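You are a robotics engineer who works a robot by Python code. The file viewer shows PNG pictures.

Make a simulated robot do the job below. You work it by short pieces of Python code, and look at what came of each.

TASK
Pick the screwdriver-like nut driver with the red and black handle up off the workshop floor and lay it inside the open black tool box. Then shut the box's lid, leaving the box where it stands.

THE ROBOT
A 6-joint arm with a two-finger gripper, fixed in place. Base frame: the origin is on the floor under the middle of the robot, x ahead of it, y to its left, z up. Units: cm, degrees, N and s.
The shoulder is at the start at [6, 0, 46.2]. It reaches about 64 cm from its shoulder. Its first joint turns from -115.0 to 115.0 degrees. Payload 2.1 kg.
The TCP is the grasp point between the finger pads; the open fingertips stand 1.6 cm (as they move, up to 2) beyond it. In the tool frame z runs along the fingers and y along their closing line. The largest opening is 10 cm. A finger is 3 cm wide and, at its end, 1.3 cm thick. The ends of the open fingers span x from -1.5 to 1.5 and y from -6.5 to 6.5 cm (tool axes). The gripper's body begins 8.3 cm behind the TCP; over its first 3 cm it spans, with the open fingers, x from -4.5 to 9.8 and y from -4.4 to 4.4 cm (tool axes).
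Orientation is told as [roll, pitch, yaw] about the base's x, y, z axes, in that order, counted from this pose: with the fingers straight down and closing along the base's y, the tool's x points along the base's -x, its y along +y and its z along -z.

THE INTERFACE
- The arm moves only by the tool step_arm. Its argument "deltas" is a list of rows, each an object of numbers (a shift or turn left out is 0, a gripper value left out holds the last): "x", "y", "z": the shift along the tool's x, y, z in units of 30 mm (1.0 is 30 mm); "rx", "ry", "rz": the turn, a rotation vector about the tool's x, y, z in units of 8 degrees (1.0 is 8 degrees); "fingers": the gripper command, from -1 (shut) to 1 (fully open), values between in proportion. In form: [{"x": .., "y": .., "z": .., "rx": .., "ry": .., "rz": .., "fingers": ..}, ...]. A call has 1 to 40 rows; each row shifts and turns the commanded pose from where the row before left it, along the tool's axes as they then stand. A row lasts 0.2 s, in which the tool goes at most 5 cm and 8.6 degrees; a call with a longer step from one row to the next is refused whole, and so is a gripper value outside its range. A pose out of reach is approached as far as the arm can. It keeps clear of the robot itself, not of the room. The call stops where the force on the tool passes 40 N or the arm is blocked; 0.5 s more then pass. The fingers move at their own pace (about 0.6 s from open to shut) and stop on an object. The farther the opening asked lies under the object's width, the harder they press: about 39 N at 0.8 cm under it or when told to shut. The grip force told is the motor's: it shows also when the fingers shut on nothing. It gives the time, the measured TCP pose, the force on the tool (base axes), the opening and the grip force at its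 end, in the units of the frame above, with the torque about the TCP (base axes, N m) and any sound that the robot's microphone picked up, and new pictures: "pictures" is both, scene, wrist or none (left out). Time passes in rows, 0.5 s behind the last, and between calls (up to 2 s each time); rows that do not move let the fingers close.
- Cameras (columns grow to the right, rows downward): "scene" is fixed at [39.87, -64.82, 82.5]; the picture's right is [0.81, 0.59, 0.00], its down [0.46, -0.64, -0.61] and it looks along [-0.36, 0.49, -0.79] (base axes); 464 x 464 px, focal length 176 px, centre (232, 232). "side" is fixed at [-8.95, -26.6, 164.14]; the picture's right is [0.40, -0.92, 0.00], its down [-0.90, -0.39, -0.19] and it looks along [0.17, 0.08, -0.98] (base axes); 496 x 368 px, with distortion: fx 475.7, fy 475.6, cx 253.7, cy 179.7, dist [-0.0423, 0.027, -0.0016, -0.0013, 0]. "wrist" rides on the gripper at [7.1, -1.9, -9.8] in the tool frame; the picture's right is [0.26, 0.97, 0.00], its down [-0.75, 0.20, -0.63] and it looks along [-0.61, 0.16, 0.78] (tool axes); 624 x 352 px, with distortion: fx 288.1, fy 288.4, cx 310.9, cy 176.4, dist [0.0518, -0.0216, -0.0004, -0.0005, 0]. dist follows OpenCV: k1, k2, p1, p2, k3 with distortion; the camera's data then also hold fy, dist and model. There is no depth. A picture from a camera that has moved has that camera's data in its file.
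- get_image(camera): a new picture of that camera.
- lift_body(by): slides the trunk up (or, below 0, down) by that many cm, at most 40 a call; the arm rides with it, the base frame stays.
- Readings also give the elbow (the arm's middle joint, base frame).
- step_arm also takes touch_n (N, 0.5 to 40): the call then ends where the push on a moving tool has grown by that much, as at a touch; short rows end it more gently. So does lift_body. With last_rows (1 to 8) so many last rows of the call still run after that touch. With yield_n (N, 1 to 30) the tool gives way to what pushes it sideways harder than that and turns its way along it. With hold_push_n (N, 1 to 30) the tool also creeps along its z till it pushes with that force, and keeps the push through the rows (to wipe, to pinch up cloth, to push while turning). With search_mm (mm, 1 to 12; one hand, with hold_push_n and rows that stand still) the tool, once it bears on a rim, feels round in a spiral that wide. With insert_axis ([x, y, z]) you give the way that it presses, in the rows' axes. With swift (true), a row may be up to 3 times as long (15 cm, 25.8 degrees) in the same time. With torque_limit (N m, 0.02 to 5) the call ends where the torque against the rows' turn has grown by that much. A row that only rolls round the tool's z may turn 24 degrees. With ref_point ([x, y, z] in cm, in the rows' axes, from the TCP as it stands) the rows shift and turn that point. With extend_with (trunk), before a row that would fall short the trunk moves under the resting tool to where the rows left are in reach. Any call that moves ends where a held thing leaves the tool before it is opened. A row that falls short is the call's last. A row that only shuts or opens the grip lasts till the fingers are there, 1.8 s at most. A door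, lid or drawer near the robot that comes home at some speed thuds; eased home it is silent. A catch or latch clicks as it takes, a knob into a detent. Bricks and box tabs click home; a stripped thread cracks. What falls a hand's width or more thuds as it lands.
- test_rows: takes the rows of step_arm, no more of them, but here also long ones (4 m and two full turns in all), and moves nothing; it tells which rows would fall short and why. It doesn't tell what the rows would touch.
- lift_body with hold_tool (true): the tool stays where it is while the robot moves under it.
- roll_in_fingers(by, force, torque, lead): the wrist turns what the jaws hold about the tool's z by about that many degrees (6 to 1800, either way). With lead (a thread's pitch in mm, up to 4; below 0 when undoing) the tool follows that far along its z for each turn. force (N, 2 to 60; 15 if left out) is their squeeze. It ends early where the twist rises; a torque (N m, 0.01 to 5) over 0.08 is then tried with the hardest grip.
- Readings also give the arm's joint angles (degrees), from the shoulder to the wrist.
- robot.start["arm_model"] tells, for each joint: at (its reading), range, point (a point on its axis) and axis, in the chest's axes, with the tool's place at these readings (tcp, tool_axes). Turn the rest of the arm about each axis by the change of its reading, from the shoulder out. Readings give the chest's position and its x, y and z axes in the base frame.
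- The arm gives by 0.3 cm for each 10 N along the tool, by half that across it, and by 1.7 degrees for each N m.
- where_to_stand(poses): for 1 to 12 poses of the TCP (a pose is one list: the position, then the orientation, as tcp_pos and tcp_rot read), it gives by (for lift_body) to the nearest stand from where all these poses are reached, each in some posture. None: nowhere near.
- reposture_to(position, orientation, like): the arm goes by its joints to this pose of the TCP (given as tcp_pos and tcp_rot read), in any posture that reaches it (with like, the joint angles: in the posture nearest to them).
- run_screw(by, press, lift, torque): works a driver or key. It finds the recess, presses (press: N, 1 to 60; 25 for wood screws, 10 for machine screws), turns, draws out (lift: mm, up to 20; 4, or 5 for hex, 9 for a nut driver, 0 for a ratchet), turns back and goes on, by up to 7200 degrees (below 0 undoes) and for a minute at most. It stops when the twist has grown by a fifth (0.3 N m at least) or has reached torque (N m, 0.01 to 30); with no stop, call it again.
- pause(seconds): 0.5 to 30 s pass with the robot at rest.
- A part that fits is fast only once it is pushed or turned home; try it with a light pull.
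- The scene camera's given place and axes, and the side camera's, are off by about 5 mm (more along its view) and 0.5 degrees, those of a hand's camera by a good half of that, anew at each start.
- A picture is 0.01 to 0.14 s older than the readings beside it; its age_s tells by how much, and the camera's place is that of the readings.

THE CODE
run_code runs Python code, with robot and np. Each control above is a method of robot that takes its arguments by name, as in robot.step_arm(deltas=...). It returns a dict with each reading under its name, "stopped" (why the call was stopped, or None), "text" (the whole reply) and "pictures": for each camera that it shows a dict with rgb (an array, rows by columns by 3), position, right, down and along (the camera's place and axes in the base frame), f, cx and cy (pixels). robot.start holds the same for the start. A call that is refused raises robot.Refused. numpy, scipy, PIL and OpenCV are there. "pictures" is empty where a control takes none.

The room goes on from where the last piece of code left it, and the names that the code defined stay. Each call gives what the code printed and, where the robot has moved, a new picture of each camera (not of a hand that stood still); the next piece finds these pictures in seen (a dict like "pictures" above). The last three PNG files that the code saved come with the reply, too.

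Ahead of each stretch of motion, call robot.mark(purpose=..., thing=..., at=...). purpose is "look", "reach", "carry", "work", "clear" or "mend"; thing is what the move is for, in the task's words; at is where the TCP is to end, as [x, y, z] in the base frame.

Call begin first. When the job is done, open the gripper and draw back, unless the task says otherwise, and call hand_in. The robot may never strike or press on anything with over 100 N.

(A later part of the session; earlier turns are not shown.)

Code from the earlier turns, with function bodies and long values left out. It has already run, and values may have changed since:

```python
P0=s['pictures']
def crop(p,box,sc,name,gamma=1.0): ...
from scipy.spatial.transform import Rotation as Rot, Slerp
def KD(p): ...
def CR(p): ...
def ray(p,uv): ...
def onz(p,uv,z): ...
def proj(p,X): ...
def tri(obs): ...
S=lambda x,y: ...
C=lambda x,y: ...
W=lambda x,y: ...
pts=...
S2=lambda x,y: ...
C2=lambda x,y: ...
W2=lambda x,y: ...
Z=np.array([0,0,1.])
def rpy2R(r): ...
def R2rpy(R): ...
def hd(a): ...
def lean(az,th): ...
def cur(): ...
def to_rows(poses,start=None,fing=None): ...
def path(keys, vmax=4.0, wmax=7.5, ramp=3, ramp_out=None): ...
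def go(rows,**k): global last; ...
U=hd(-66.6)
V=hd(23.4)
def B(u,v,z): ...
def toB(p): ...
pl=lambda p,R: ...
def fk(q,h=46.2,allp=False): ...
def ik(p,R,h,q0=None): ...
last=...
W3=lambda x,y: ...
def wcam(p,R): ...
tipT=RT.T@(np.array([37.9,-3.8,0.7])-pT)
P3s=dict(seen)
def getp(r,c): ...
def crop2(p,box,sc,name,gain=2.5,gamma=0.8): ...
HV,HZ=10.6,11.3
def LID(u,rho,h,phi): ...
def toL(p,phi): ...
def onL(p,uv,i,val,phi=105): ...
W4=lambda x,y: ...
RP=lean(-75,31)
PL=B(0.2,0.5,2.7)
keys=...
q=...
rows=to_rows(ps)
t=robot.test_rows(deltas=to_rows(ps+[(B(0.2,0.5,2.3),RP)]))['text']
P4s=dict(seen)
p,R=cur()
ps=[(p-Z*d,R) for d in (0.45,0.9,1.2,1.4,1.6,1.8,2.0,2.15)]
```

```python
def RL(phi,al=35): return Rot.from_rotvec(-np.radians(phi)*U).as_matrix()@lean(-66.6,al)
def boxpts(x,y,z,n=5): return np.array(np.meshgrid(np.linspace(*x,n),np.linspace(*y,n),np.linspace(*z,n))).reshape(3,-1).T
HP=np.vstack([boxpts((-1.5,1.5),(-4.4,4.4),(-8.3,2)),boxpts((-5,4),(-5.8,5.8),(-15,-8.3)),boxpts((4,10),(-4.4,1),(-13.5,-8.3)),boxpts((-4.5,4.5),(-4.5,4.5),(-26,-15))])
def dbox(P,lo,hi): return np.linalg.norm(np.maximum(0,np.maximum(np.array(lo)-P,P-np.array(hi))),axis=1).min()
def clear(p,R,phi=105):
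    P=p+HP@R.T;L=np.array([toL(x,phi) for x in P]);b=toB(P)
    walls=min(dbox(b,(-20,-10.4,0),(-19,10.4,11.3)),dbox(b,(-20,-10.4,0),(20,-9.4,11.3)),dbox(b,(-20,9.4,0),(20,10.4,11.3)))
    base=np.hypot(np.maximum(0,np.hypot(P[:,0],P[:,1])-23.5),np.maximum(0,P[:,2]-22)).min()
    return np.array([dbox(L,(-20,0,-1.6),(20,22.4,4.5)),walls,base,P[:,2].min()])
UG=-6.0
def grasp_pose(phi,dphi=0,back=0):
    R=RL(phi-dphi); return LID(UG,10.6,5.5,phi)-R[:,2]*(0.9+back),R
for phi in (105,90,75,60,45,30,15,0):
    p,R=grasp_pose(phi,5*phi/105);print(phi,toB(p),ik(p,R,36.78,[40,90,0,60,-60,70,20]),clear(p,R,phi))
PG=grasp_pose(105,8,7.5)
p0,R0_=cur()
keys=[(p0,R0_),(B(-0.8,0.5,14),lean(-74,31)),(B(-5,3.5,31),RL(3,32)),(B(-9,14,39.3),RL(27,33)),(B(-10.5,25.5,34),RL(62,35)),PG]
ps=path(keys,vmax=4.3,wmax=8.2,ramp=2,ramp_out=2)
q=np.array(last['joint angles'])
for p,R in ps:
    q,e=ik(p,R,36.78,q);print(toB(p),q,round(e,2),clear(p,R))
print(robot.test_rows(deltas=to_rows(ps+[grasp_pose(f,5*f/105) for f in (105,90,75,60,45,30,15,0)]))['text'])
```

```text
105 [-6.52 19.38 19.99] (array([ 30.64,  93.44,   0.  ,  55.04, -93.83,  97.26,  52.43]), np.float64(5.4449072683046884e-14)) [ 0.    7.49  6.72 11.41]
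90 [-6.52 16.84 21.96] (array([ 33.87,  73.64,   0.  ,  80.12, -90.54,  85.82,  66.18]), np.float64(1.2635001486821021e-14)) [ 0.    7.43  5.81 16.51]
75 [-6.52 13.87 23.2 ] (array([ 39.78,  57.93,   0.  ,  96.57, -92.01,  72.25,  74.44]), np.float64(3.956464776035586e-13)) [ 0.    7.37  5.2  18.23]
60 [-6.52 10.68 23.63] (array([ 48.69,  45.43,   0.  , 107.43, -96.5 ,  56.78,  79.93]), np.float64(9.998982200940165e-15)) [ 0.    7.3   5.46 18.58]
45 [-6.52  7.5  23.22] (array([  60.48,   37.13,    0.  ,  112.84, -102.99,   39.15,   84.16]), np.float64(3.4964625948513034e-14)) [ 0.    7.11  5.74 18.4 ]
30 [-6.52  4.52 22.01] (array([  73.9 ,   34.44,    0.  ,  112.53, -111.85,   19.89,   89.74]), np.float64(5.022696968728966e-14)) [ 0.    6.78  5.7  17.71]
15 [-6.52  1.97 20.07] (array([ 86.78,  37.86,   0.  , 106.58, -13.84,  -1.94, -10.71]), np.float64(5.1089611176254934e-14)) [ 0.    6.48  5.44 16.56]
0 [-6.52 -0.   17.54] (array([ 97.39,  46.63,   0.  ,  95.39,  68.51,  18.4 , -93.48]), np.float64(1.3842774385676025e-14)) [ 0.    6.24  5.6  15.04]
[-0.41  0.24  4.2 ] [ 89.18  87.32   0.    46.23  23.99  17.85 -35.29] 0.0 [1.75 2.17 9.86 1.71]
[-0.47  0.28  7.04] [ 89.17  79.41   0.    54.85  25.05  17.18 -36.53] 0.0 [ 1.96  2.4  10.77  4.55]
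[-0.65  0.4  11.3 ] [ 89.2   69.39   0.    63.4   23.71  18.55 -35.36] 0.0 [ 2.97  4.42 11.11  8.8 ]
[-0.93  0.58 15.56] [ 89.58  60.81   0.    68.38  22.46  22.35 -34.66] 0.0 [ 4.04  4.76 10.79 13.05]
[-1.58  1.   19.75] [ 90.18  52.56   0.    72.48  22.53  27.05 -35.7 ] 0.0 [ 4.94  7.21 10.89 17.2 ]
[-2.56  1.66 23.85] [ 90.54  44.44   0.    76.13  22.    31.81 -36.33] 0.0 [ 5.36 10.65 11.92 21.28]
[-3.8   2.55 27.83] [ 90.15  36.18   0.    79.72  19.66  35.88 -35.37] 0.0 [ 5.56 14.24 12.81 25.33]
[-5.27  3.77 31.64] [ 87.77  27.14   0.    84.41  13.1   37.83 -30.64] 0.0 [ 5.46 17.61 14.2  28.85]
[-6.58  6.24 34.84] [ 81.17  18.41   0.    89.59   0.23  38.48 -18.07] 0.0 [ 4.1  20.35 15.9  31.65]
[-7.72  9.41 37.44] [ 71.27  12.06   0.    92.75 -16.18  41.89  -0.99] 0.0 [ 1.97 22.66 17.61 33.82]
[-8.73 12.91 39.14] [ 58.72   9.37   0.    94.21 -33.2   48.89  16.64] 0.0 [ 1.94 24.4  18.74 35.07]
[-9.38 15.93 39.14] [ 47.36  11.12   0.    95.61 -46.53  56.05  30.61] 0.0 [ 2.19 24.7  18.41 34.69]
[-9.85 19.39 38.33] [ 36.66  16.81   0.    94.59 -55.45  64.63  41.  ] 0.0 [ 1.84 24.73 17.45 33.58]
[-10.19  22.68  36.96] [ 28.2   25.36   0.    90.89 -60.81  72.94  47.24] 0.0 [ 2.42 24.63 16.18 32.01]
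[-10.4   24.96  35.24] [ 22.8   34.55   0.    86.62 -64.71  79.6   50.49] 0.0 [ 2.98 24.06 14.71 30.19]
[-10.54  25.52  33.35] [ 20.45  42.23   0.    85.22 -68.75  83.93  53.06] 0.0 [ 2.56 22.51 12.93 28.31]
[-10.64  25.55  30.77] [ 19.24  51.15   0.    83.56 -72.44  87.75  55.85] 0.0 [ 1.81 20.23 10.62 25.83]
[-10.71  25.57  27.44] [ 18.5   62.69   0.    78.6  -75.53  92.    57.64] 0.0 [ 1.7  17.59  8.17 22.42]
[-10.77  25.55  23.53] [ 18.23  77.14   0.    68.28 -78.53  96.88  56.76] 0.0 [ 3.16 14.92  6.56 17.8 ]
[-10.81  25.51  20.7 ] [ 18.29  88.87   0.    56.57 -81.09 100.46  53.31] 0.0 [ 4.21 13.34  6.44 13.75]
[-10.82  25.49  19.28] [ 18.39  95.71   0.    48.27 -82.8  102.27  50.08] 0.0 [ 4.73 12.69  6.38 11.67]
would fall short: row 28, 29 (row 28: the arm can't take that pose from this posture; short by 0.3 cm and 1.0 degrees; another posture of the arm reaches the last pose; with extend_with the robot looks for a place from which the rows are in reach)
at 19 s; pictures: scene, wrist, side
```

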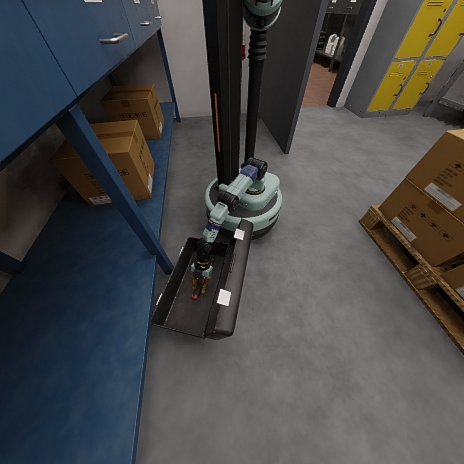

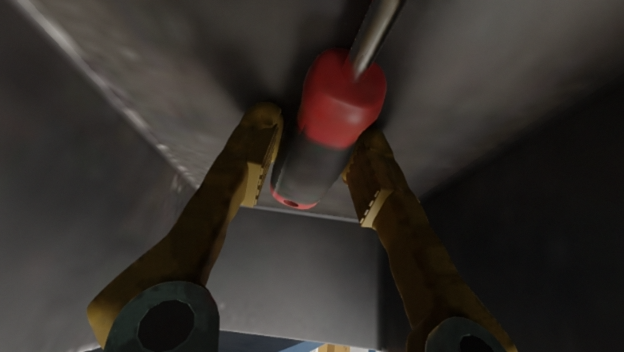

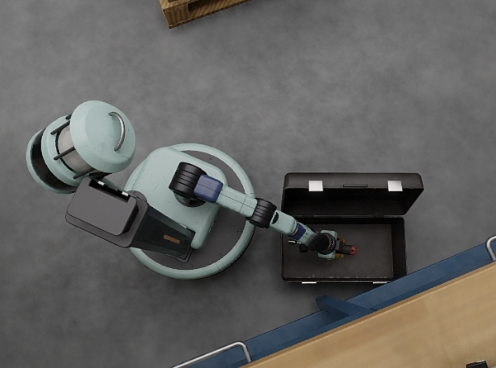

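```python
def grasp_pose(phi,dphi,al,ug,back=0):
    R=RL(phi-dphi,al); return LID(ug,10.6,5.5,phi)-R[:,2]*(1.1+back),R
for ug in (-6,-7):
  for al in (25,27,29,31):
    for dp in (5,9,13):
        q=np.array([30,93,0,55,-90,97,50.]);m=99;Q=[]
        for phi in range(105,-1,-5):
            p,R=grasp_pose(phi,dp,al,ug);q,e=ik(p,R,36.78,q);Q.append(q)
        Q=np.array(Q);p,R=grasp_pose(105,dp,al,ug);p2,_=grasp_pose(105,dp,al,ug,6)
        print(ug,al,dp,'wrist dist',np.linalg.norm(p-22*R[:,2]-[6,0,36.78]).round(2),np.linalg.norm(p2+Z*2-22*R[:,2]-[6,0,36.78]).round(2),'min j6',abs(Q[:,5]).min().round(1),Q[-1])
```

```text
-6 25 5 wrist dist 43.71 44.56 min j6 80.5 [ 97.45  86.67   0.     2.    17.31  80.46 -32.22]
-6 25 9 wrist dist 43.17 43.97 min j6 81.4 [ 99.34  87.24   0.     2.    21.1   81.41 -33.49]
-6 25 13 wrist dist 42.6 43.36 min j6 82.4 [101.11  87.91   0.     2.    24.71  82.38 -34.53]
-6 27 5 wrist dist 42.98 43.66 min j6 79.7 [ 98.1   86.96   0.     2.    18.69  79.65 -33.33]
-6 27 9 wrist dist 42.44 43.07 min j6 80.6 [ 99.98  87.57   0.     2.    22.48  80.63 -34.56]
-6 27 13 wrist dist 41.88 42.46 min j6 17.5 [101.41  55.2    0.    72.44  38.65  42.72 -58.39]
-6 29 5 wrist dist 42.25 42.76 min j6 11.3 [ 98.24  49.67   0.    83.85  40.4   29.51 -63.02]
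-6 29 9 wrist dist 41.71 42.16 min j6 12.6 [100.13  51.72   0.    80.09  41.95  34.83 -63.44]
-6 29 13 wrist dist 41.15 41.55 min j6 13.5 [101.93  54.1    0.    75.96  43.11  40.17 -63.24]
-6 31 5 wrist dist 41.52 41.85 min j6 7.3 [ 98.79  48.96   0.    86.77  47.21  27.39 -70.21]
-6 31 9 wrist dist 40.97 41.25 min j6 8.7 [100.67  50.92   0.    83.17  47.7   32.7  -69.57]
-6 31 13 wrist dist 40.41 40.64 min j6 9.5 [102.45  53.18   0.    79.23  48.07  37.99 -68.59]
-7 25 5 wrist dist 43.0 43.92 min j6 82.1 [ 98.3   86.55   0.     2.    17.57  82.06 -33.03]
-7 25 9 wrist dist 42.44 43.32 min j6 83.0 [100.21  87.15   0.     2.    21.32  83.02 -34.3 ]
-7 25 13 wrist dist 41.87 42.7 min j6 19.6 [101.75  54.19   0.    73.45  36.21  43.95 -56.92]
-7 27 5 wrist dist 42.27 43.03 min j6 13.5 [ 98.53  48.54   0.    84.93  36.92  30.63 -60.25]
-7 27 9 wrist dist 41.72 42.43 min j6 14.7 [100.47  50.63   0.    81.14  38.9   35.96 -61.22]
-7 27 13 wrist dist 41.15 41.8 min j6 15.6 [102.3   53.05   0.    76.96  40.37  41.32 -61.46]
-7 29 5 wrist dist 41.55 42.13 min j6 9.5 [ 99.11  47.77   0.    87.87  43.18  28.34 -66.9 ]
-7 29 9 wrist dist 40.99 41.53 min j6 10.8 [101.03  49.78   0.    84.22  44.24  33.69 -66.94]
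-7 29 13 wrist dist 40.42 40.9 min j6 11.6 [102.85  52.09   0.    80.23  45.01  39.03 -66.49]
-7 31 5 wrist dist 40.82 41.23 min j6 5.6 [ 99.7   47.16   0.    90.63  50.4   26.5  -74.53]
-7 31 9 wrist dist 40.26 40.62 min j6 7.1 [101.6   49.08   0.    87.11  50.24  31.82 -73.35]
-7 31 13 wrist dist 39.69 40.0 min j6 7.7 [103.4   51.29   0.    83.29  50.13  37.09 -72.02]
at 19 s; pictures: none, as the robot has not moved
```

```python
AL,UG,DP=30,-6.5,8
pg,Rg=grasp_pose(105,DP+4,AL+1,UG,7.0);pg=pg+Z*2
p0,R0_=cur()
keys=[(p0,R0_),(B(-0.6,0.4,14),lean(-74,31)),(B(-5,3,31.5),RL(2,32)),(B(-9,14,40.3),RL(26,33)),(B(-10.5,26.3,34),RL(62,33)),(pg,Rg)]
ps=path(keys,vmax=4.3,wmax=8.2,ramp=2,ramp_out=2)
q=np.array(last['joint angles']);cl=[]
for p,R in ps:
    q,e=ik(p,R,36.78,q);c=clear(p,R);cl.append(c);print(toB(p),q,round(e,2),c)
t=robot.test_rows(deltas=to_rows(ps+[grasp_pose(f,DP,AL,UG) for f in (105,90,75,60,45,35,30,25,20,15,10,5,0)]))['text'];print(t)
if t.startswith('every') and np.array(cl)[3:,0].min()>1.8:
    robot.mark(purpose='clear',thing='nut driver',at=p0.tolist())
    go([dict(fingers=0.1)])
    robot.mark(purpose='reach',thing="tool box's lid",at=grasp_pose(105,DP,AL,UG)[0].tolist())
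    go(to_rows(ps,start=(p0,R0_)))
    print(toB(cur()[0]))
```

```text
[-0.4   0.24  4.19] [ 89.18  87.37   0.    46.15  23.95  17.88 -35.24] 0.0 [1.75 2.17 9.87 1.7 ]
[-0.43  0.26  7.02] [ 89.17  79.61   0.    54.47  24.81  17.32 -36.29] 0.0 [ 1.97  2.41 10.79  4.52]
[-0.52  0.34 11.25] [ 89.21  69.91   0.    62.39  23.12  18.98 -34.77] 0.0 [ 3.02  4.49 11.25  8.75]
[-0.69  0.46 15.48] [ 89.6   61.73   0.    66.63  21.71  23.13 -33.83] 0.0 [ 4.14  4.85 11.06 12.98]
[-1.29  0.79 19.66] [ 90.32  53.74   0.    70.31  22.01  28.07 -35.  ] 0.0 [ 5.12  7.25 11.18 17.1 ]
[-2.27  1.34 23.74] [ 90.94  45.83   0.    73.74  22.02  33.07 -36.08] 0.0 [ 5.63 10.68 12.2  21.15]
[-3.53  2.07 27.72] [ 91.04  37.83   0.    77.04  20.62  37.56 -35.99] 0.0 [ 5.97 14.28 13.06 25.17]
[-5.03  3.02 31.56] [ 89.74  29.2    0.    81.11  16.16  40.32 -33.37] 0.0 [ 6.12 17.73 14.42 28.91]
[-6.38  5.15 34.93] [ 84.45  20.25   0.    86.28   5.91  40.82 -23.88] 0.0 [ 5.09 20.6  16.18 31.9 ]
[-7.47  8.18 37.67] [75.67 13.28  0.   89.74 -8.43 42.9  -9.05] 0.0 [ 3.09 22.99 17.99 34.24]
[-8.45 11.71 39.75] [ 63.71   9.35   0.    91.25 -25.11  48.44   8.2 ] 0.0 [ 2.53 25.   19.47 35.88]
[-9.19 14.91 40.26] [ 51.63   9.69   0.    92.55 -39.92  55.25  23.25] 0.0 [ 3.24 25.69 19.63 35.97]
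[-9.73 18.38 39.55] [ 40.23  14.18   0.    92.43 -50.61  63.32  35.19] 0.0 [ 2.97 25.67 18.78 34.93]
[-10.14  21.97  38.16] [ 30.64  22.38   0.    89.1  -57.04  72.    42.96] 0.0 [ 3.02 25.53 17.49 33.3 ]
[-10.39  24.88  36.32] [ 24.03  32.41   0.    83.58 -61.04  79.65  46.87] 0.0 [ 3.71 25.11 16.02 31.31]
[-10.5   26.27  34.31] [ 20.6   41.73   0.    79.14 -64.62  85.21  48.77] 0.0 [ 3.6  23.94 14.38 29.25]
[-10.5   26.29  32.04] [ 19.43  50.11   0.    77.   -68.39  89.04  50.75] 0.0 [ 2.81 21.85 12.36 27.03]
[-10.52  26.22  29.09] [ 18.76  60.59   0.    72.54 -71.71  93.14  52.24] 0.0 [ 2.3  19.35 10.06 24.24]
[-10.57  26.01  25.61] [ 18.59  73.48   0.    64.14 -74.94  97.72  51.99] 0.0 [ 2.83 16.65  8.05 20.26]
[-10.63  25.76  23.07] [ 18.77  83.77   0.    55.08 -77.5  101.1   49.91] 0.0 [ 3.57 14.82  7.38 17.19]
[-10.67  25.59  21.75] [ 18.95  89.74   0.    48.78 -79.11 102.88  47.84] 0.0 [ 3.93 13.93  7.26 15.15]
every row is in reach
t: 19.9
tcp_pos: [9.53, -49.56, 2.83]
tcp_rot: [-0.1, -30.8, -75.0]
contact_force: [0.5, -0.8, 0.1]
mean force: [-0.25, 0.15, 0.4]
moment: [0.01, -0.01, 0.01]
finger_gap: 5.48
grip_force: 0.1
joint angles: [89.0, 91.6, 0.0, 40.7, 22.1, 18.9, -33.1]
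elbow: [6.38, -21.65, 32.65]
joints allow a turn about the tool's z of: [200.0, -140.0]
trunk travel left (down, up): [-0.1, 98.9]
chest position: [0.07, -0.01, 36.78]
chest axes: [[1.0, 0.0, 0.0], [0.0, 1.0, 0.0001], [0.0, -0.0001, 1.0]]
t: 24.7
tcp_pos: [28.97, -30.11, 21.7]
tcp_rot: [-92.9, 1.4, -36.0]
contact_force: [0.3, -0.1, -0.1]
moment: [-0.03, -0.05, -0.03]
finger_gap: 5.48
grip_force: 0.1
joint angles: [18.8, 91.4, 0.0, 44.7, -79.6, 103.9, 45.6]
elbow: [26.44, -7.21, 33.19]
joints allow a turn about the tool's z of: [120.0, -210.0]
trunk travel left (down, up): [-0.1, 98.9]
chest position: [0.07, 0.0, 36.78]
chest axes: [[1.0, 0.0, 0.0], [0.0, 1.0, -0.0001], [0.0, 0.0001, 1.0]]
[-10.48  25.86  21.7 ]
at 25 s; pictures: scene, wrist, side
```

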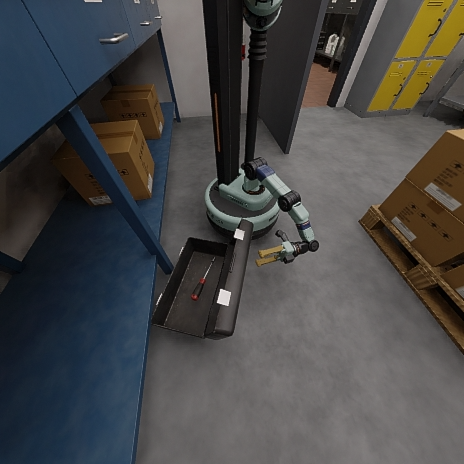

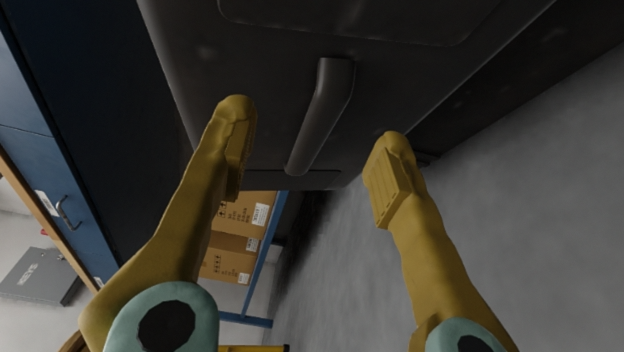

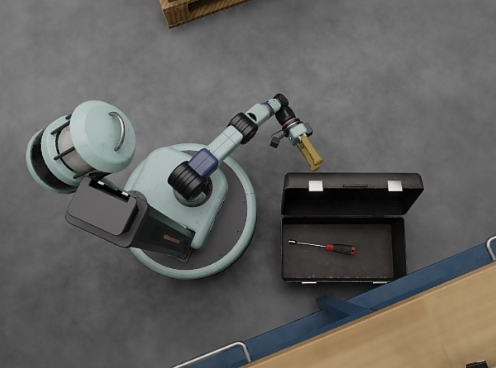

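```python
P5s=dict(seen)
def avg(c,n=6):
    r=[robot.get_image(camera=c)['pictures'][c] for i in range(n)]
    return dict(r[-1],rgb=np.mean([x['rgb'].astype(float) for x in r],0))
P5s['wrist']=avg('wrist')
crop2(P5s['wrist'],(250,30,400,200),6,'a.png',gain=3)
crop2(P5s['wrist'],(120,0,624,220),2.5,'b.png',gain=3)
P5s['side']=avg('side')
crop2(P5s['side'],(270,160,430,295),7,'c.png',gain=2)
```

```text
at 25 s; pictures: a.png, b.png, c.png
```

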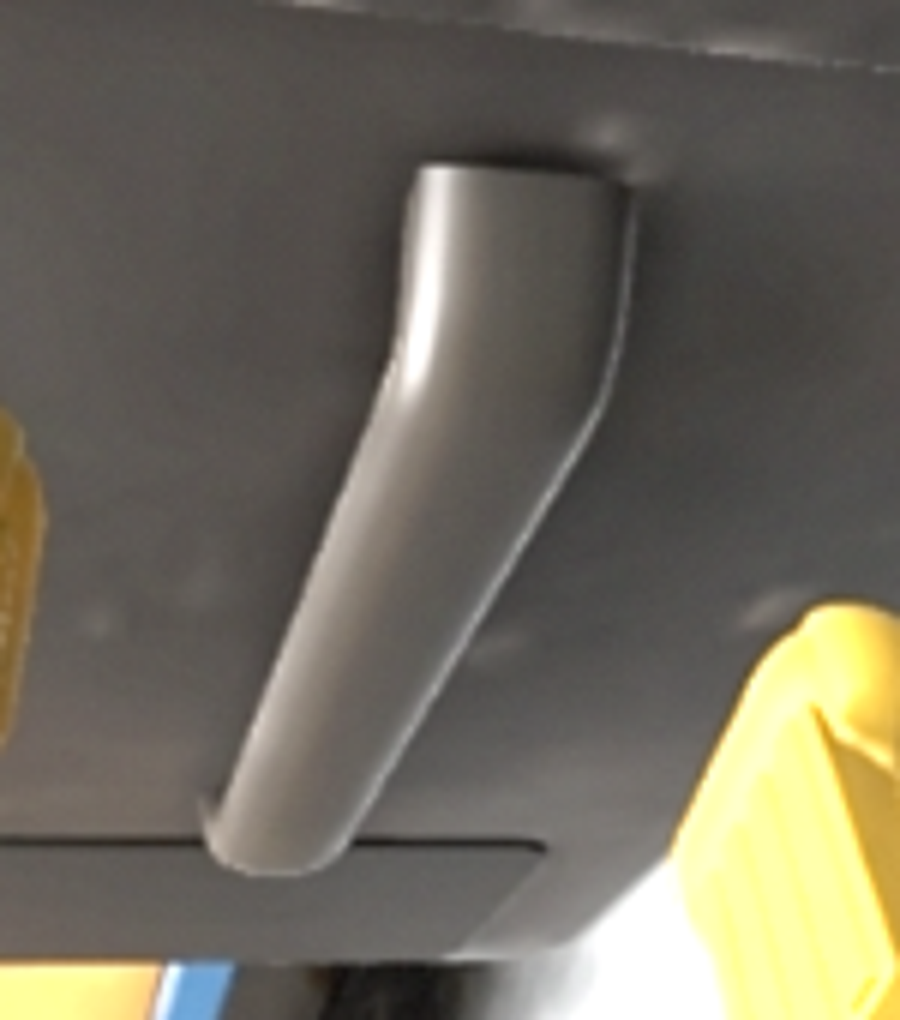

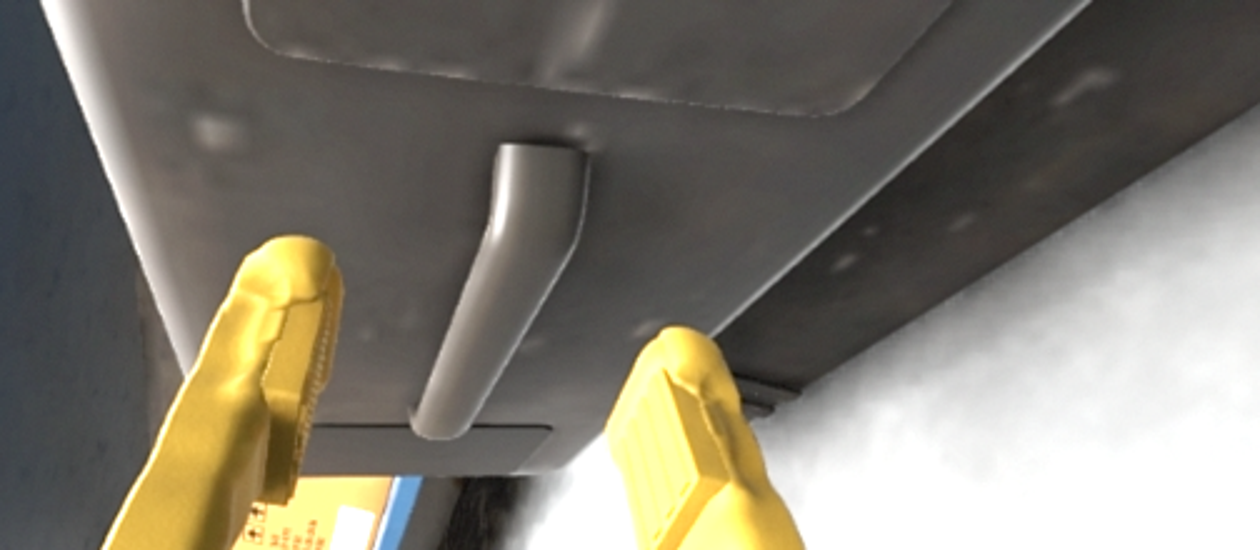

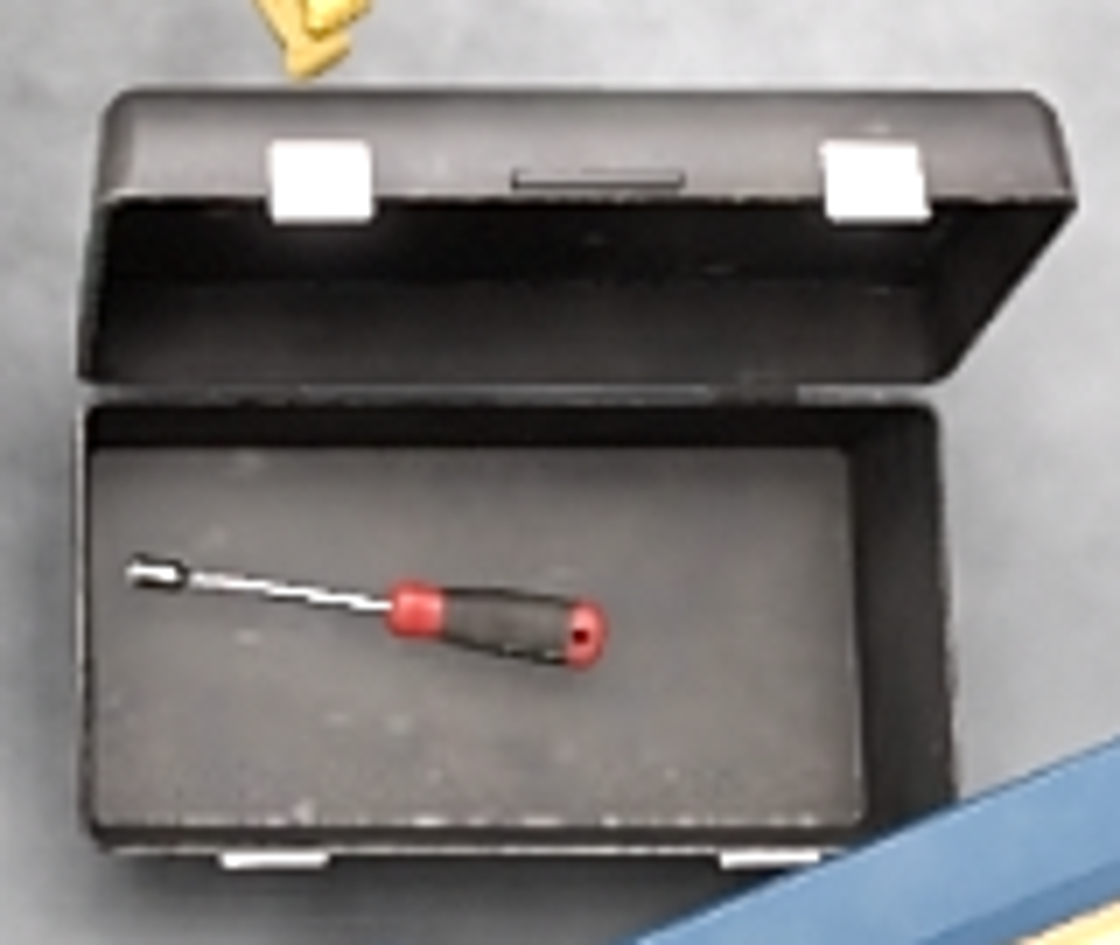

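```python
W5=lambda x,y:(P5s['wrist'],(250+x/6,30+y/6))
W6=lambda x,y:(P5s['wrist'],(120+x/2.5,y/2.5))
print('cam',toL(P5s['wrist']['position'],105),toL(P3s['wrist']['position'],105))
X,e=tri([W5(543,847),W4(535,260)]);print('pad corner',toL(X,105),e)
X,e=tri([W5(565,948),W4(618,375)]);print('lid corner',toL(X,105),e)
# lines along u seen as 2D rays in (rho,h)
def r2(p,uv):
    o,d=ray(p,uv);a=toL(o,105);b=toL(o+d,105)-a;return a[1:],b[1:]/np.linalg.norm(b[1:])
def x2(A,Bq):
    (a,b),(c,d)=r2(*A),r2(*Bq);t=np.linalg.solve(np.column_stack([b,-d]),c-a);return a+t[0]*b
for A in (W5(330,540),W5(265,710),W5(530,540),W5(410,740)):
    print([x2(A,Bq) for Bq in (W4(365,200),W4(465,160))])
for h in (4.2,4.6):
    print(h,'foot',onL(*W5(415,165),2,h)[0],onL(*W5(637,188),2,h)[0],'far foot',onL(*W5(200,795),2,h)[0],'pad near',onL(*W6(560,88),2,h+.3)[0],'pad far',onL(*W5(440,841),2,h)[0])
for h in (5.8,6.2,6.6):
    print(h,'bend',onL(*W5(395,370),2,h-.5)[0],onL(*W5(605,405),2,h-.5)[0],'far end',onL(*W5(275,875),2,h)[0])
print('edges',[onL(*W6(*xy),2,4.0)[0] for xy in [(45,0),(175,350),(1085,0),(715,333)]])
print('floor edge',[toB(onz(*W6(*xy),0)) for xy in [(1255,105),(1000,265),(810,385)]])
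```

```text
cam [-21.63  16.95  16.37] [-25.47  32.28  15.52]
pad corner [10.02  5.35  4.73] [array([-0. ,  0.1]), array([-0.1, -0. ])]
lid corner [20.54  1.19  3.8 ] [array([-0.1,  0.5]), array([-0.6, -0.2])]
[array([12.53,  5.55]), array([13.38,  7.64])]
[array([12.5 ,  5.54]), array([13.36,  7.63])]
[array([8.8 , 3.66]), array([10.61,  6.48])]
[array([8.79, 3.66]), array([10.6 ,  6.48])]
4.2 foot [-8.11 12.58  4.2 ] [-8.1  10.23  4.2 ] far foot [ 8.76 12.55  4.2 ] pad near [-10.22  11.77   4.5 ] pad far [11.12  7.2   4.2 ]
4.6 foot [-8.55 12.72  4.6 ] [-8.54 10.45  4.6 ] far foot [ 7.76 12.7   4.6 ] pad near [-10.61  11.95   4.9 ] pad far [10.04  7.52  4.6 ]
5.8 bend [-6.31 12.44  5.3 ] [-5.96  9.92  5.3 ] far end [ 8.75 11.2   5.8 ]
6.2 bend [-6.87 12.6   5.7 ] [-6.52 10.17  5.7 ] far end [ 7.6  11.41  6.2 ]
6.6 bend [-7.42 12.76  6.1 ] [-7.09 10.42  6.1 ] far end [ 6.45 11.63  6.6 ]
edges [array([-10.18,  21.59,   4.  ]), array([ 4.16, 21.69,  4.  ]), array([-13.37,   1.6 ,   4.  ]), array([1.05, 1.49, 4.  ])]
floor edge [array([-9.2 ,  8.64,  0.  ]), array([-0.35,  8.67,  0.  ]), array([11.9 ,  8.84,  0.  ])]
at 25 s; pictures: none, as the robot has not moved
```

```python
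w=P4s['wrist']
def onB(p,uv,i,val):
    o,d=ray(p,uv);a=toB(o);b=toB(o+d)-a;return a+b*(val-a[i])/b[i]
print('far rim',onB(w,(280,319),0,19.7),'far floor',onB(w,(335,203),0,19),'front rim',onB(w,(45,328),1,-10))
BAR=LID(-5.5,11.5,5.9,105)
Rg=RL(97,30);pg=BAR-0.85*Rg[:,2]
print(toB(pg),ik(pg,Rg,36.78,last['joint angles']))
p0,R0_=cur()
mid=(pg-3.0*Rg[:,2],RL(96,30.3))
ps=path([(p0,R0_),mid,(pg,Rg)],vmax=2.0,wmax=6,ramp=1,ramp_out=4)
for p,R in ps: print(toL(p,105),R.T@(BAR-p))
t=robot.test_rows(deltas=to_rows(ps))['text'];print(t)
if t.startswith('every'):
    robot.mark(purpose='reach',thing="tool box's lid",at=pg.tolist())
    go(to_rows(ps),pictures='wrist')
    p,R=cur();print(toL(p,105),R.T@(BAR-p))
```

```text
far rim [19.7  -0.04 12.3 ] far floor [19.    3.97  0.25] front rim [  3.79 -10.    12.21]
[-5.92 20.01 20.79] (array([ 30.41,  98.55,   0.  ,  36.32, -90.08,  98.53,  41.04]), np.float64(2.2793591020124602e-14))
[-9.89 13.51 11.65] [-0.71  0.86  7.43]
[-8.76 12.67 10.7 ] [-0.31  0.3   5.9 ]
[-7.68 12.06  9.52] [-0.03 -0.02  4.26]
[-6.89 11.78  8.43] [ 0.08 -0.1   2.9 ]
[-6.38 11.65  7.55] [ 0.07 -0.09  1.87]
[-6.07 11.61  6.94] [ 0.03 -0.04  1.19]
[-5.92 11.6   6.63] [-0.   -0.    0.85]
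every row is in reach
t: 26.4
tcp_pos: [25.53, -36.68, 20.87]
tcp_rot: [-96.1, 3.5, -36.7]
contact_force: [2.7, 2.7, 0.9]
moment: [-0.12, 0.12, 0.0]
finger_gap: 5.48
grip_force: 0.3
joint angles: [30.4, 98.1, 0.0, 36.7, -90.2, 98.6, 40.9]
elbow: [24.22, -10.59, 30.63]
joints allow a turn about the tool's z of: [130.0, -210.0]
trunk travel left (down, up): [-0.1, 98.9]
chest position: [0.08, 0.0, 36.79]
chest axes: [[1.0, 0.0005, -0.0001], [-0.0005, 1.0, -0.0002], [0.0001, 0.0002, 1.0]]
[-5.82 11.7   6.69] [0.13 0.09 0.86]
at 26 s; pictures: scene, wrist, side
```

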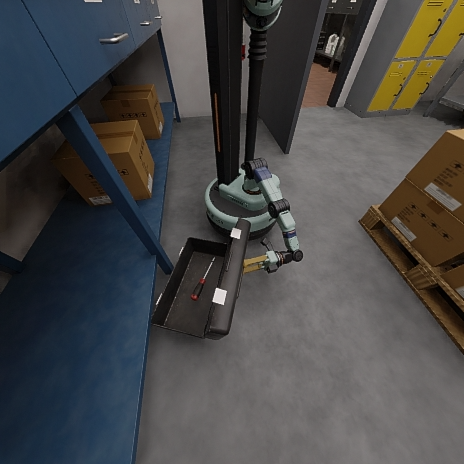

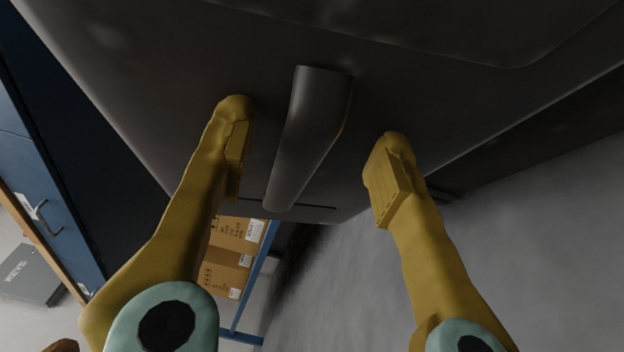

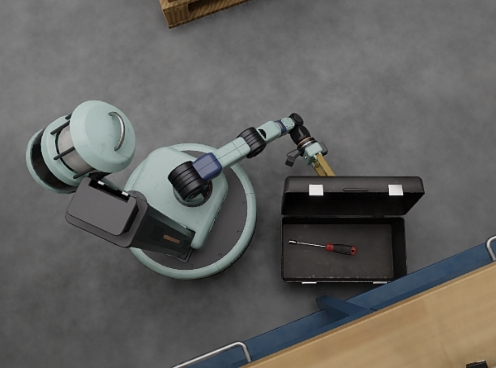

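```python
P6s=dict(seen)
go([dict(fingers=-1),{},{}],pictures='wrist')
crop2(last['pictures']['wrist'],(200,30,440,250),5,'a.png',gain=2.2)
```

```text
t: 27.8
tcp_pos: [25.51, -36.65, 20.91]
tcp_rot: [-96.2, 3.8, -36.5]
contact_force: [3.8, 2.1, 3.0]
mean force: [3.81, 2.63, 2.46]
moment: [-0.12, 0.19, 0.0]
finger_gap: 2.24
grip_force: 38.9
joint angles: [30.3, 97.3, 0.0, 38.6, -90.3, 98.4, 41.7]
elbow: [24.21, -10.92, 30.78]
joints allow a turn about the tool's z of: [130.0, -210.0]
trunk travel left (down, up): [-0.1, 98.9]
chest position: [0.07, 0.01, 36.78]
chest axes: [[1.0, 0.0001, 0.0], [-0.0001, 1.0, -0.0006], [0.0, 0.0006, 1.0]]
at 28 s; pictures: scene, wrist, side, a.png
```

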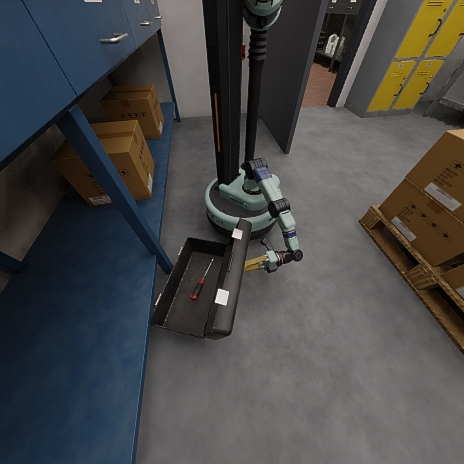

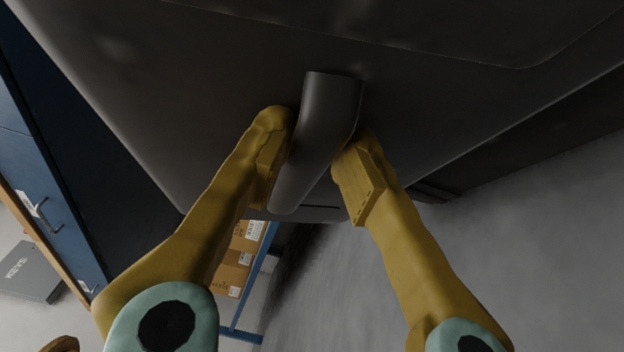

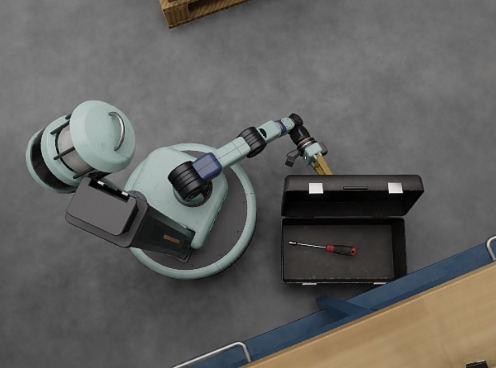

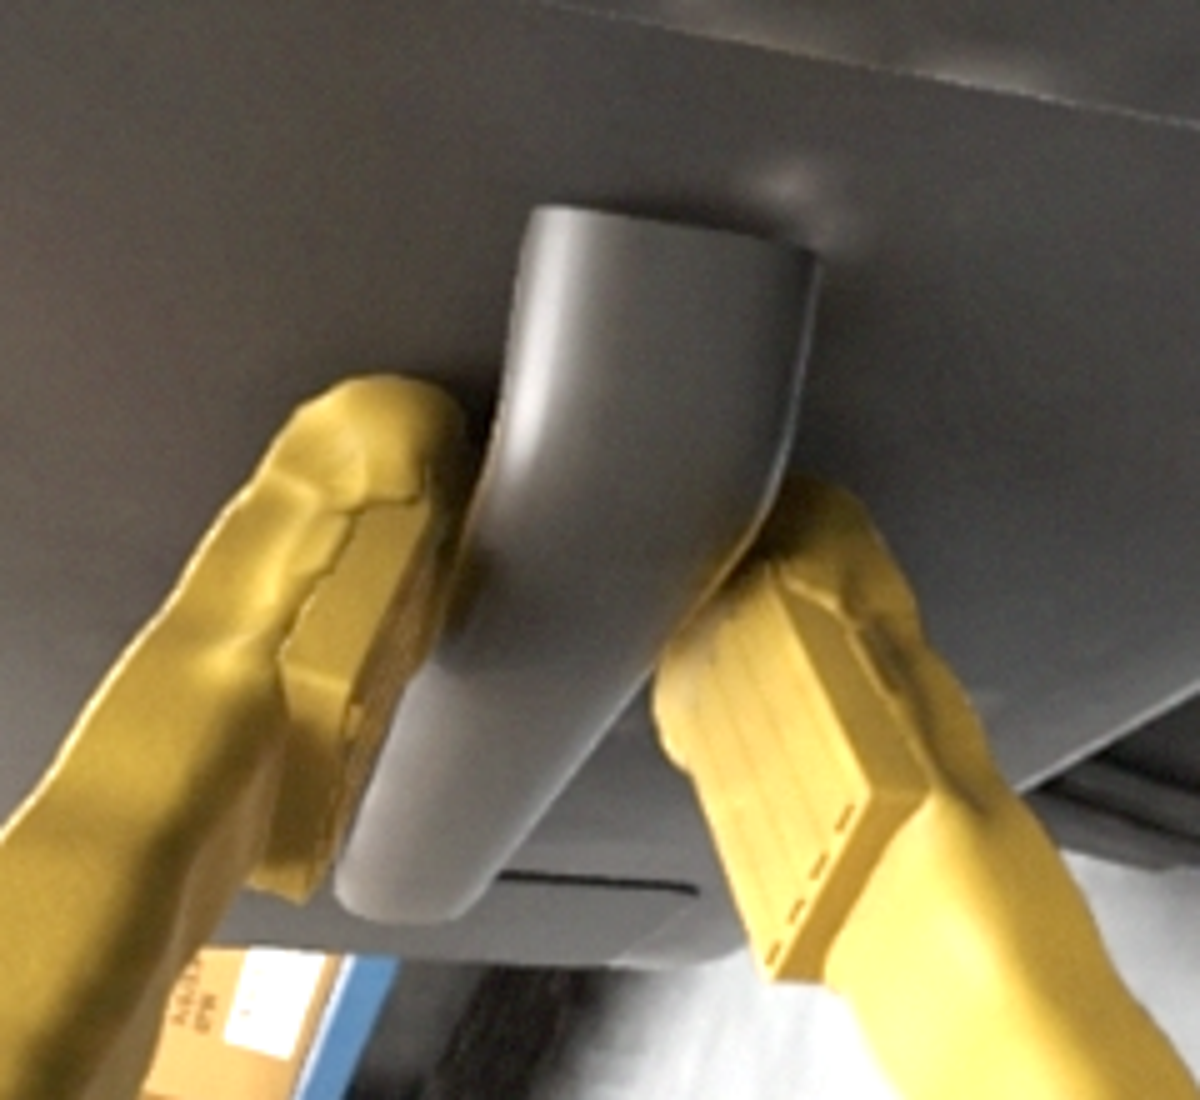

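```python
def blob(p,c,r=(12,4),th=150):
    im=p['rgb'].astype(float).mean(2);x0,y0=int(c[0]-r[0]),int(c[1]-r[1])
    s=np.clip(im[y0:y0+2*r[1]+1,x0:x0+2*r[0]+1]-th,0,None);yy,xx=np.mgrid[:s.shape[0],:s.shape[1]]
    return np.array([x0+.5+(s*xx).sum()/s.sum(),y0+.5+(s*yy).sum()/s.sum()])
def catches(p): return np.array([toB(onz(p,blob(p,c,th=120),11.5)) for c in [(309,283),(379,283)]])
c0=catches(P0['side'])
for nm,p in [('P5',P5s['side']),('P6',P6s['side']),('now',seen['side'])]: print(nm,(catches(p)-c0)[:,:2].ravel())
P7s=dict(seen)
sh=(catches(seen['side'])-c0).mean(0)
HG=B(0,10.7+sh[1],12.0)
def arc(p,R,angs,H):
    out=[]
    for a_ in angs:
        M=Rot.from_rotvec(np.radians(a_)*U).as_matrix();out.append((H+M@(p-H),M@R))
    return out
pA,RA=cur()
print(robot.test_rows(deltas=to_rows(arc(pA,RA,np.arange(4,108,4),HG)))['text'])
robot.mark(purpose='work',thing="tool box's lid",at=arc(pA,RA,[104],HG)[0][0].tolist())
go(to_rows(arc(pA,RA,[2,6,11,16,21,26,30,32],HG)),pictures='wrist')
F=np.array(last['contact_force']);print('F box',F@U,F@V,F[2],toB(cur()[0]))
print((catches(avg('side',3))-c0)[:,:2].ravel())
```

```text
P5 [-0.01 -0.    0.02 -0.  ]
P6 [-0.01 -0.    0.23 -0.  ]
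now [-0.08 -0.39 -0.05 -0.31]
every row is in reach
t: 29.7
tcp_pos: [19.99, -39.03, 25.09]
tcp_rot: [-68.3, -12.1, -38.1]
contact_force: [6.1, -2.3, 13.0]
moment: [0.06, 0.15, 0.19]
finger_gap: 2.24
grip_force: 39.1
joint angles: [41.1, 52.6, 0.0, 91.6, -83.1, 68.5, 64.2]
elbow: [20.38, -12.48, 47.58]
joints allow a turn about the tool's z of: [100.0, -230.0]
trunk travel left (down, up): [-0.1, 98.9]
chest position: [0.06, 0.04, 36.78]
chest axes: [[1.0, 0.0, 0.0007], [0.0, 1.0, -0.0016], [-0.0007, 0.0016, 1.0]]
F box 4.5334377719453185 4.68486306821229 13.0 [-5.86 14.08 25.09]
[-0.16 -0.41 -0.17 -0.31]
at 30 s; pictures: scene, wrist, side
```

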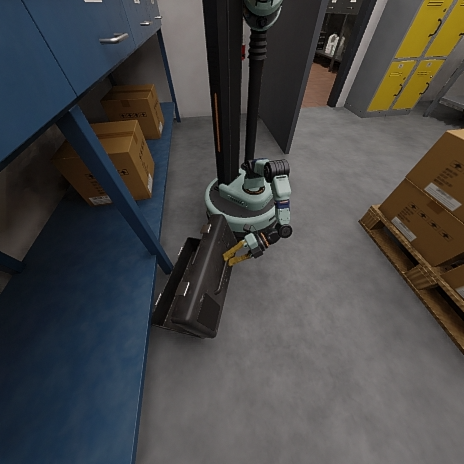

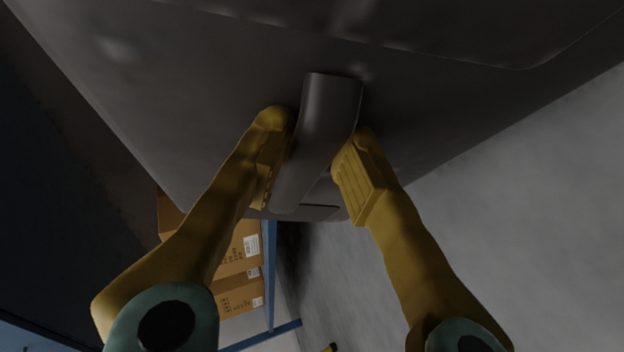

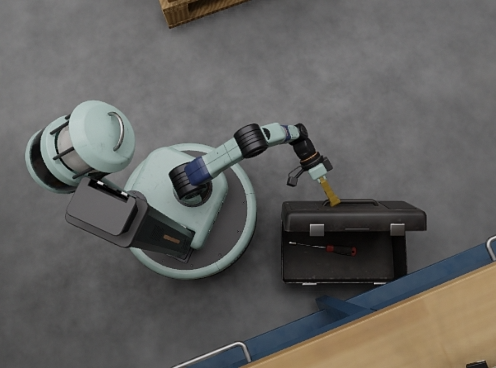

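```python
cmd=arc(pA,RA,[32],HG)[0]
HG2=B(0,9.95,12.25)
ps=[(p+0.08*U,R) for p,R in arc(pA,RA,[35,40,46,52,58,64,69,73,75],HG2)]
robot.mark(purpose='work',thing="tool box's lid",at=arc(pA,RA,[105],HG2)[0][0].tolist())
go(to_rows(ps,start=cmd),pictures='wrist');cmd=ps[-1]
F=np.array(last['contact_force']);print('F box',F@U,F@V,F[2],toB(cur()[0]),toB(cmd[0]))
print((catches(avg('side',3))-c0)[:,:2].ravel())
```

```text
t: 31.9
tcp_pos: [10.81, -42.78, 24.18]
tcp_rot: [-24.6, -27.9, -54.5]
contact_force: [-3.8, -1.5, 1.2]
moment: [-0.07, -0.09, 0.01]
finger_gap: 2.19
grip_force: 39.5
joint angles: [77.2, 32.0, 0.0, 101.8, -48.1, 17.2, 26.3]
elbow: [8.95, -13.93, 53.56]
joints allow a turn about the tool's z of: [140.0, -200.0]
trunk travel left (down, up): [-0.1, 98.9]
chest position: [0.07, 0.0, 36.77]
chest axes: [[1.0, 0.0002, 0.0003], [-0.0002, 1.0, -0.0001], [-0.0003, 0.0001, 1.0]]
F box -0.13253004588619532 -4.083189413551299 1.2 [-6.07  4.16 24.18] [-5.77  4.21 24.28]
code24:5: RuntimeWarning: invalid value encountered in scalar divide
  return np.array([x0+.5+(s*xx).sum()/s.sum(),y0+.5+(s*yy).sum()/s.sum()])
[  nan   nan -1.57  0.  ]
at 32 s; pictures: scene, wrist, side
```

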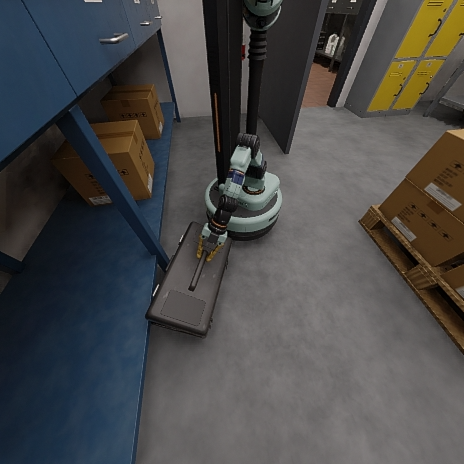

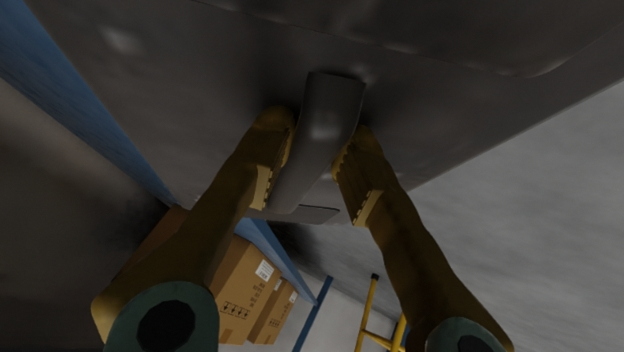

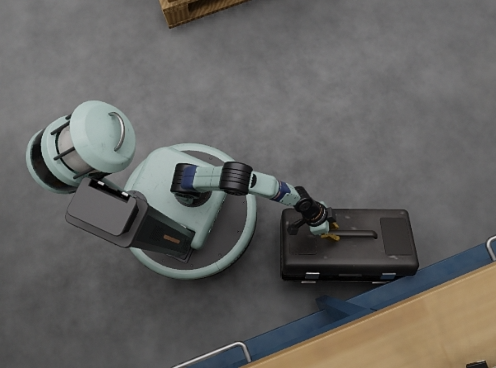

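```python
off=0.15*U-0.05*V
ps=[(p+off,R) for p,R in arc(pA,RA,[78,83,88,92,95,97],HG2)]
robot.mark(purpose='work',thing="tool box's lid",at=arc(pA,RA,[107],HG2)[0][0].tolist())
go(to_rows(ps,start=cmd));cmd=ps[-1]
F=np.array(last['contact_force']);print('F box',F@U,F@V,F[2],toB(cur()[0]),toB(cmd[0]))
if not last['stopped'] and np.linalg.norm(F)<10:
    ps=[(p+off,R) for p,R in arc(pA,RA,np.arange(98.5,113,1.3),HG2)]
    go(to_rows(ps,start=cmd),touch_n=9)
    F=np.array(last['contact_force']);print('F box',F@U,F@V,F[2],toB(cur()[0]))
crop2(avg('scene'),(135,215,245,350),8,'a.png',gain=1.8)
crop2(avg('side'),(265,180,430,300),7,'b.png',gain=1.8)
```

```text
t: 34.1
tcp_pos: [7.62, -44.2, 23.37]
tcp_rot: [-5.6, -30.6, -61.9]
contact_force: [-0.1, 0.4, 5.4]
moment: [-0.08, 0.64, 0.1]
finger_gap: 2.27
grip_force: 38.8
joint angles: [93.0, 37.5, 0.0, 90.2, 24.8, 24.9, -49.5]
elbow: [5.21, -15.64, 52.14]
joints allow a turn about the tool's z of: [220.0, -120.0]
trunk travel left (down, up): [-0.2, 98.8]
chest position: [0.07, 0.02, 36.77]
chest axes: [[1.0, -0.0008, -0.0001], [0.0008, 1.0, -0.0011], [0.0001, 0.0011, 1.0]]
stops so far: 1, the hardest at 44 N
stopped in row 6: the force on the tool passed its limit at 44 N (the readings are from after the stop); the commanded pose is now the measured one
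F box -0.4068166393370705 0.06708369368551412 5.4 [-6.03  0.67 23.37] [-5.7   0.07 21.26]
at 34 s; hardest force stop 44 N; pictures: scene, wrist, side, a.png, b.png
```

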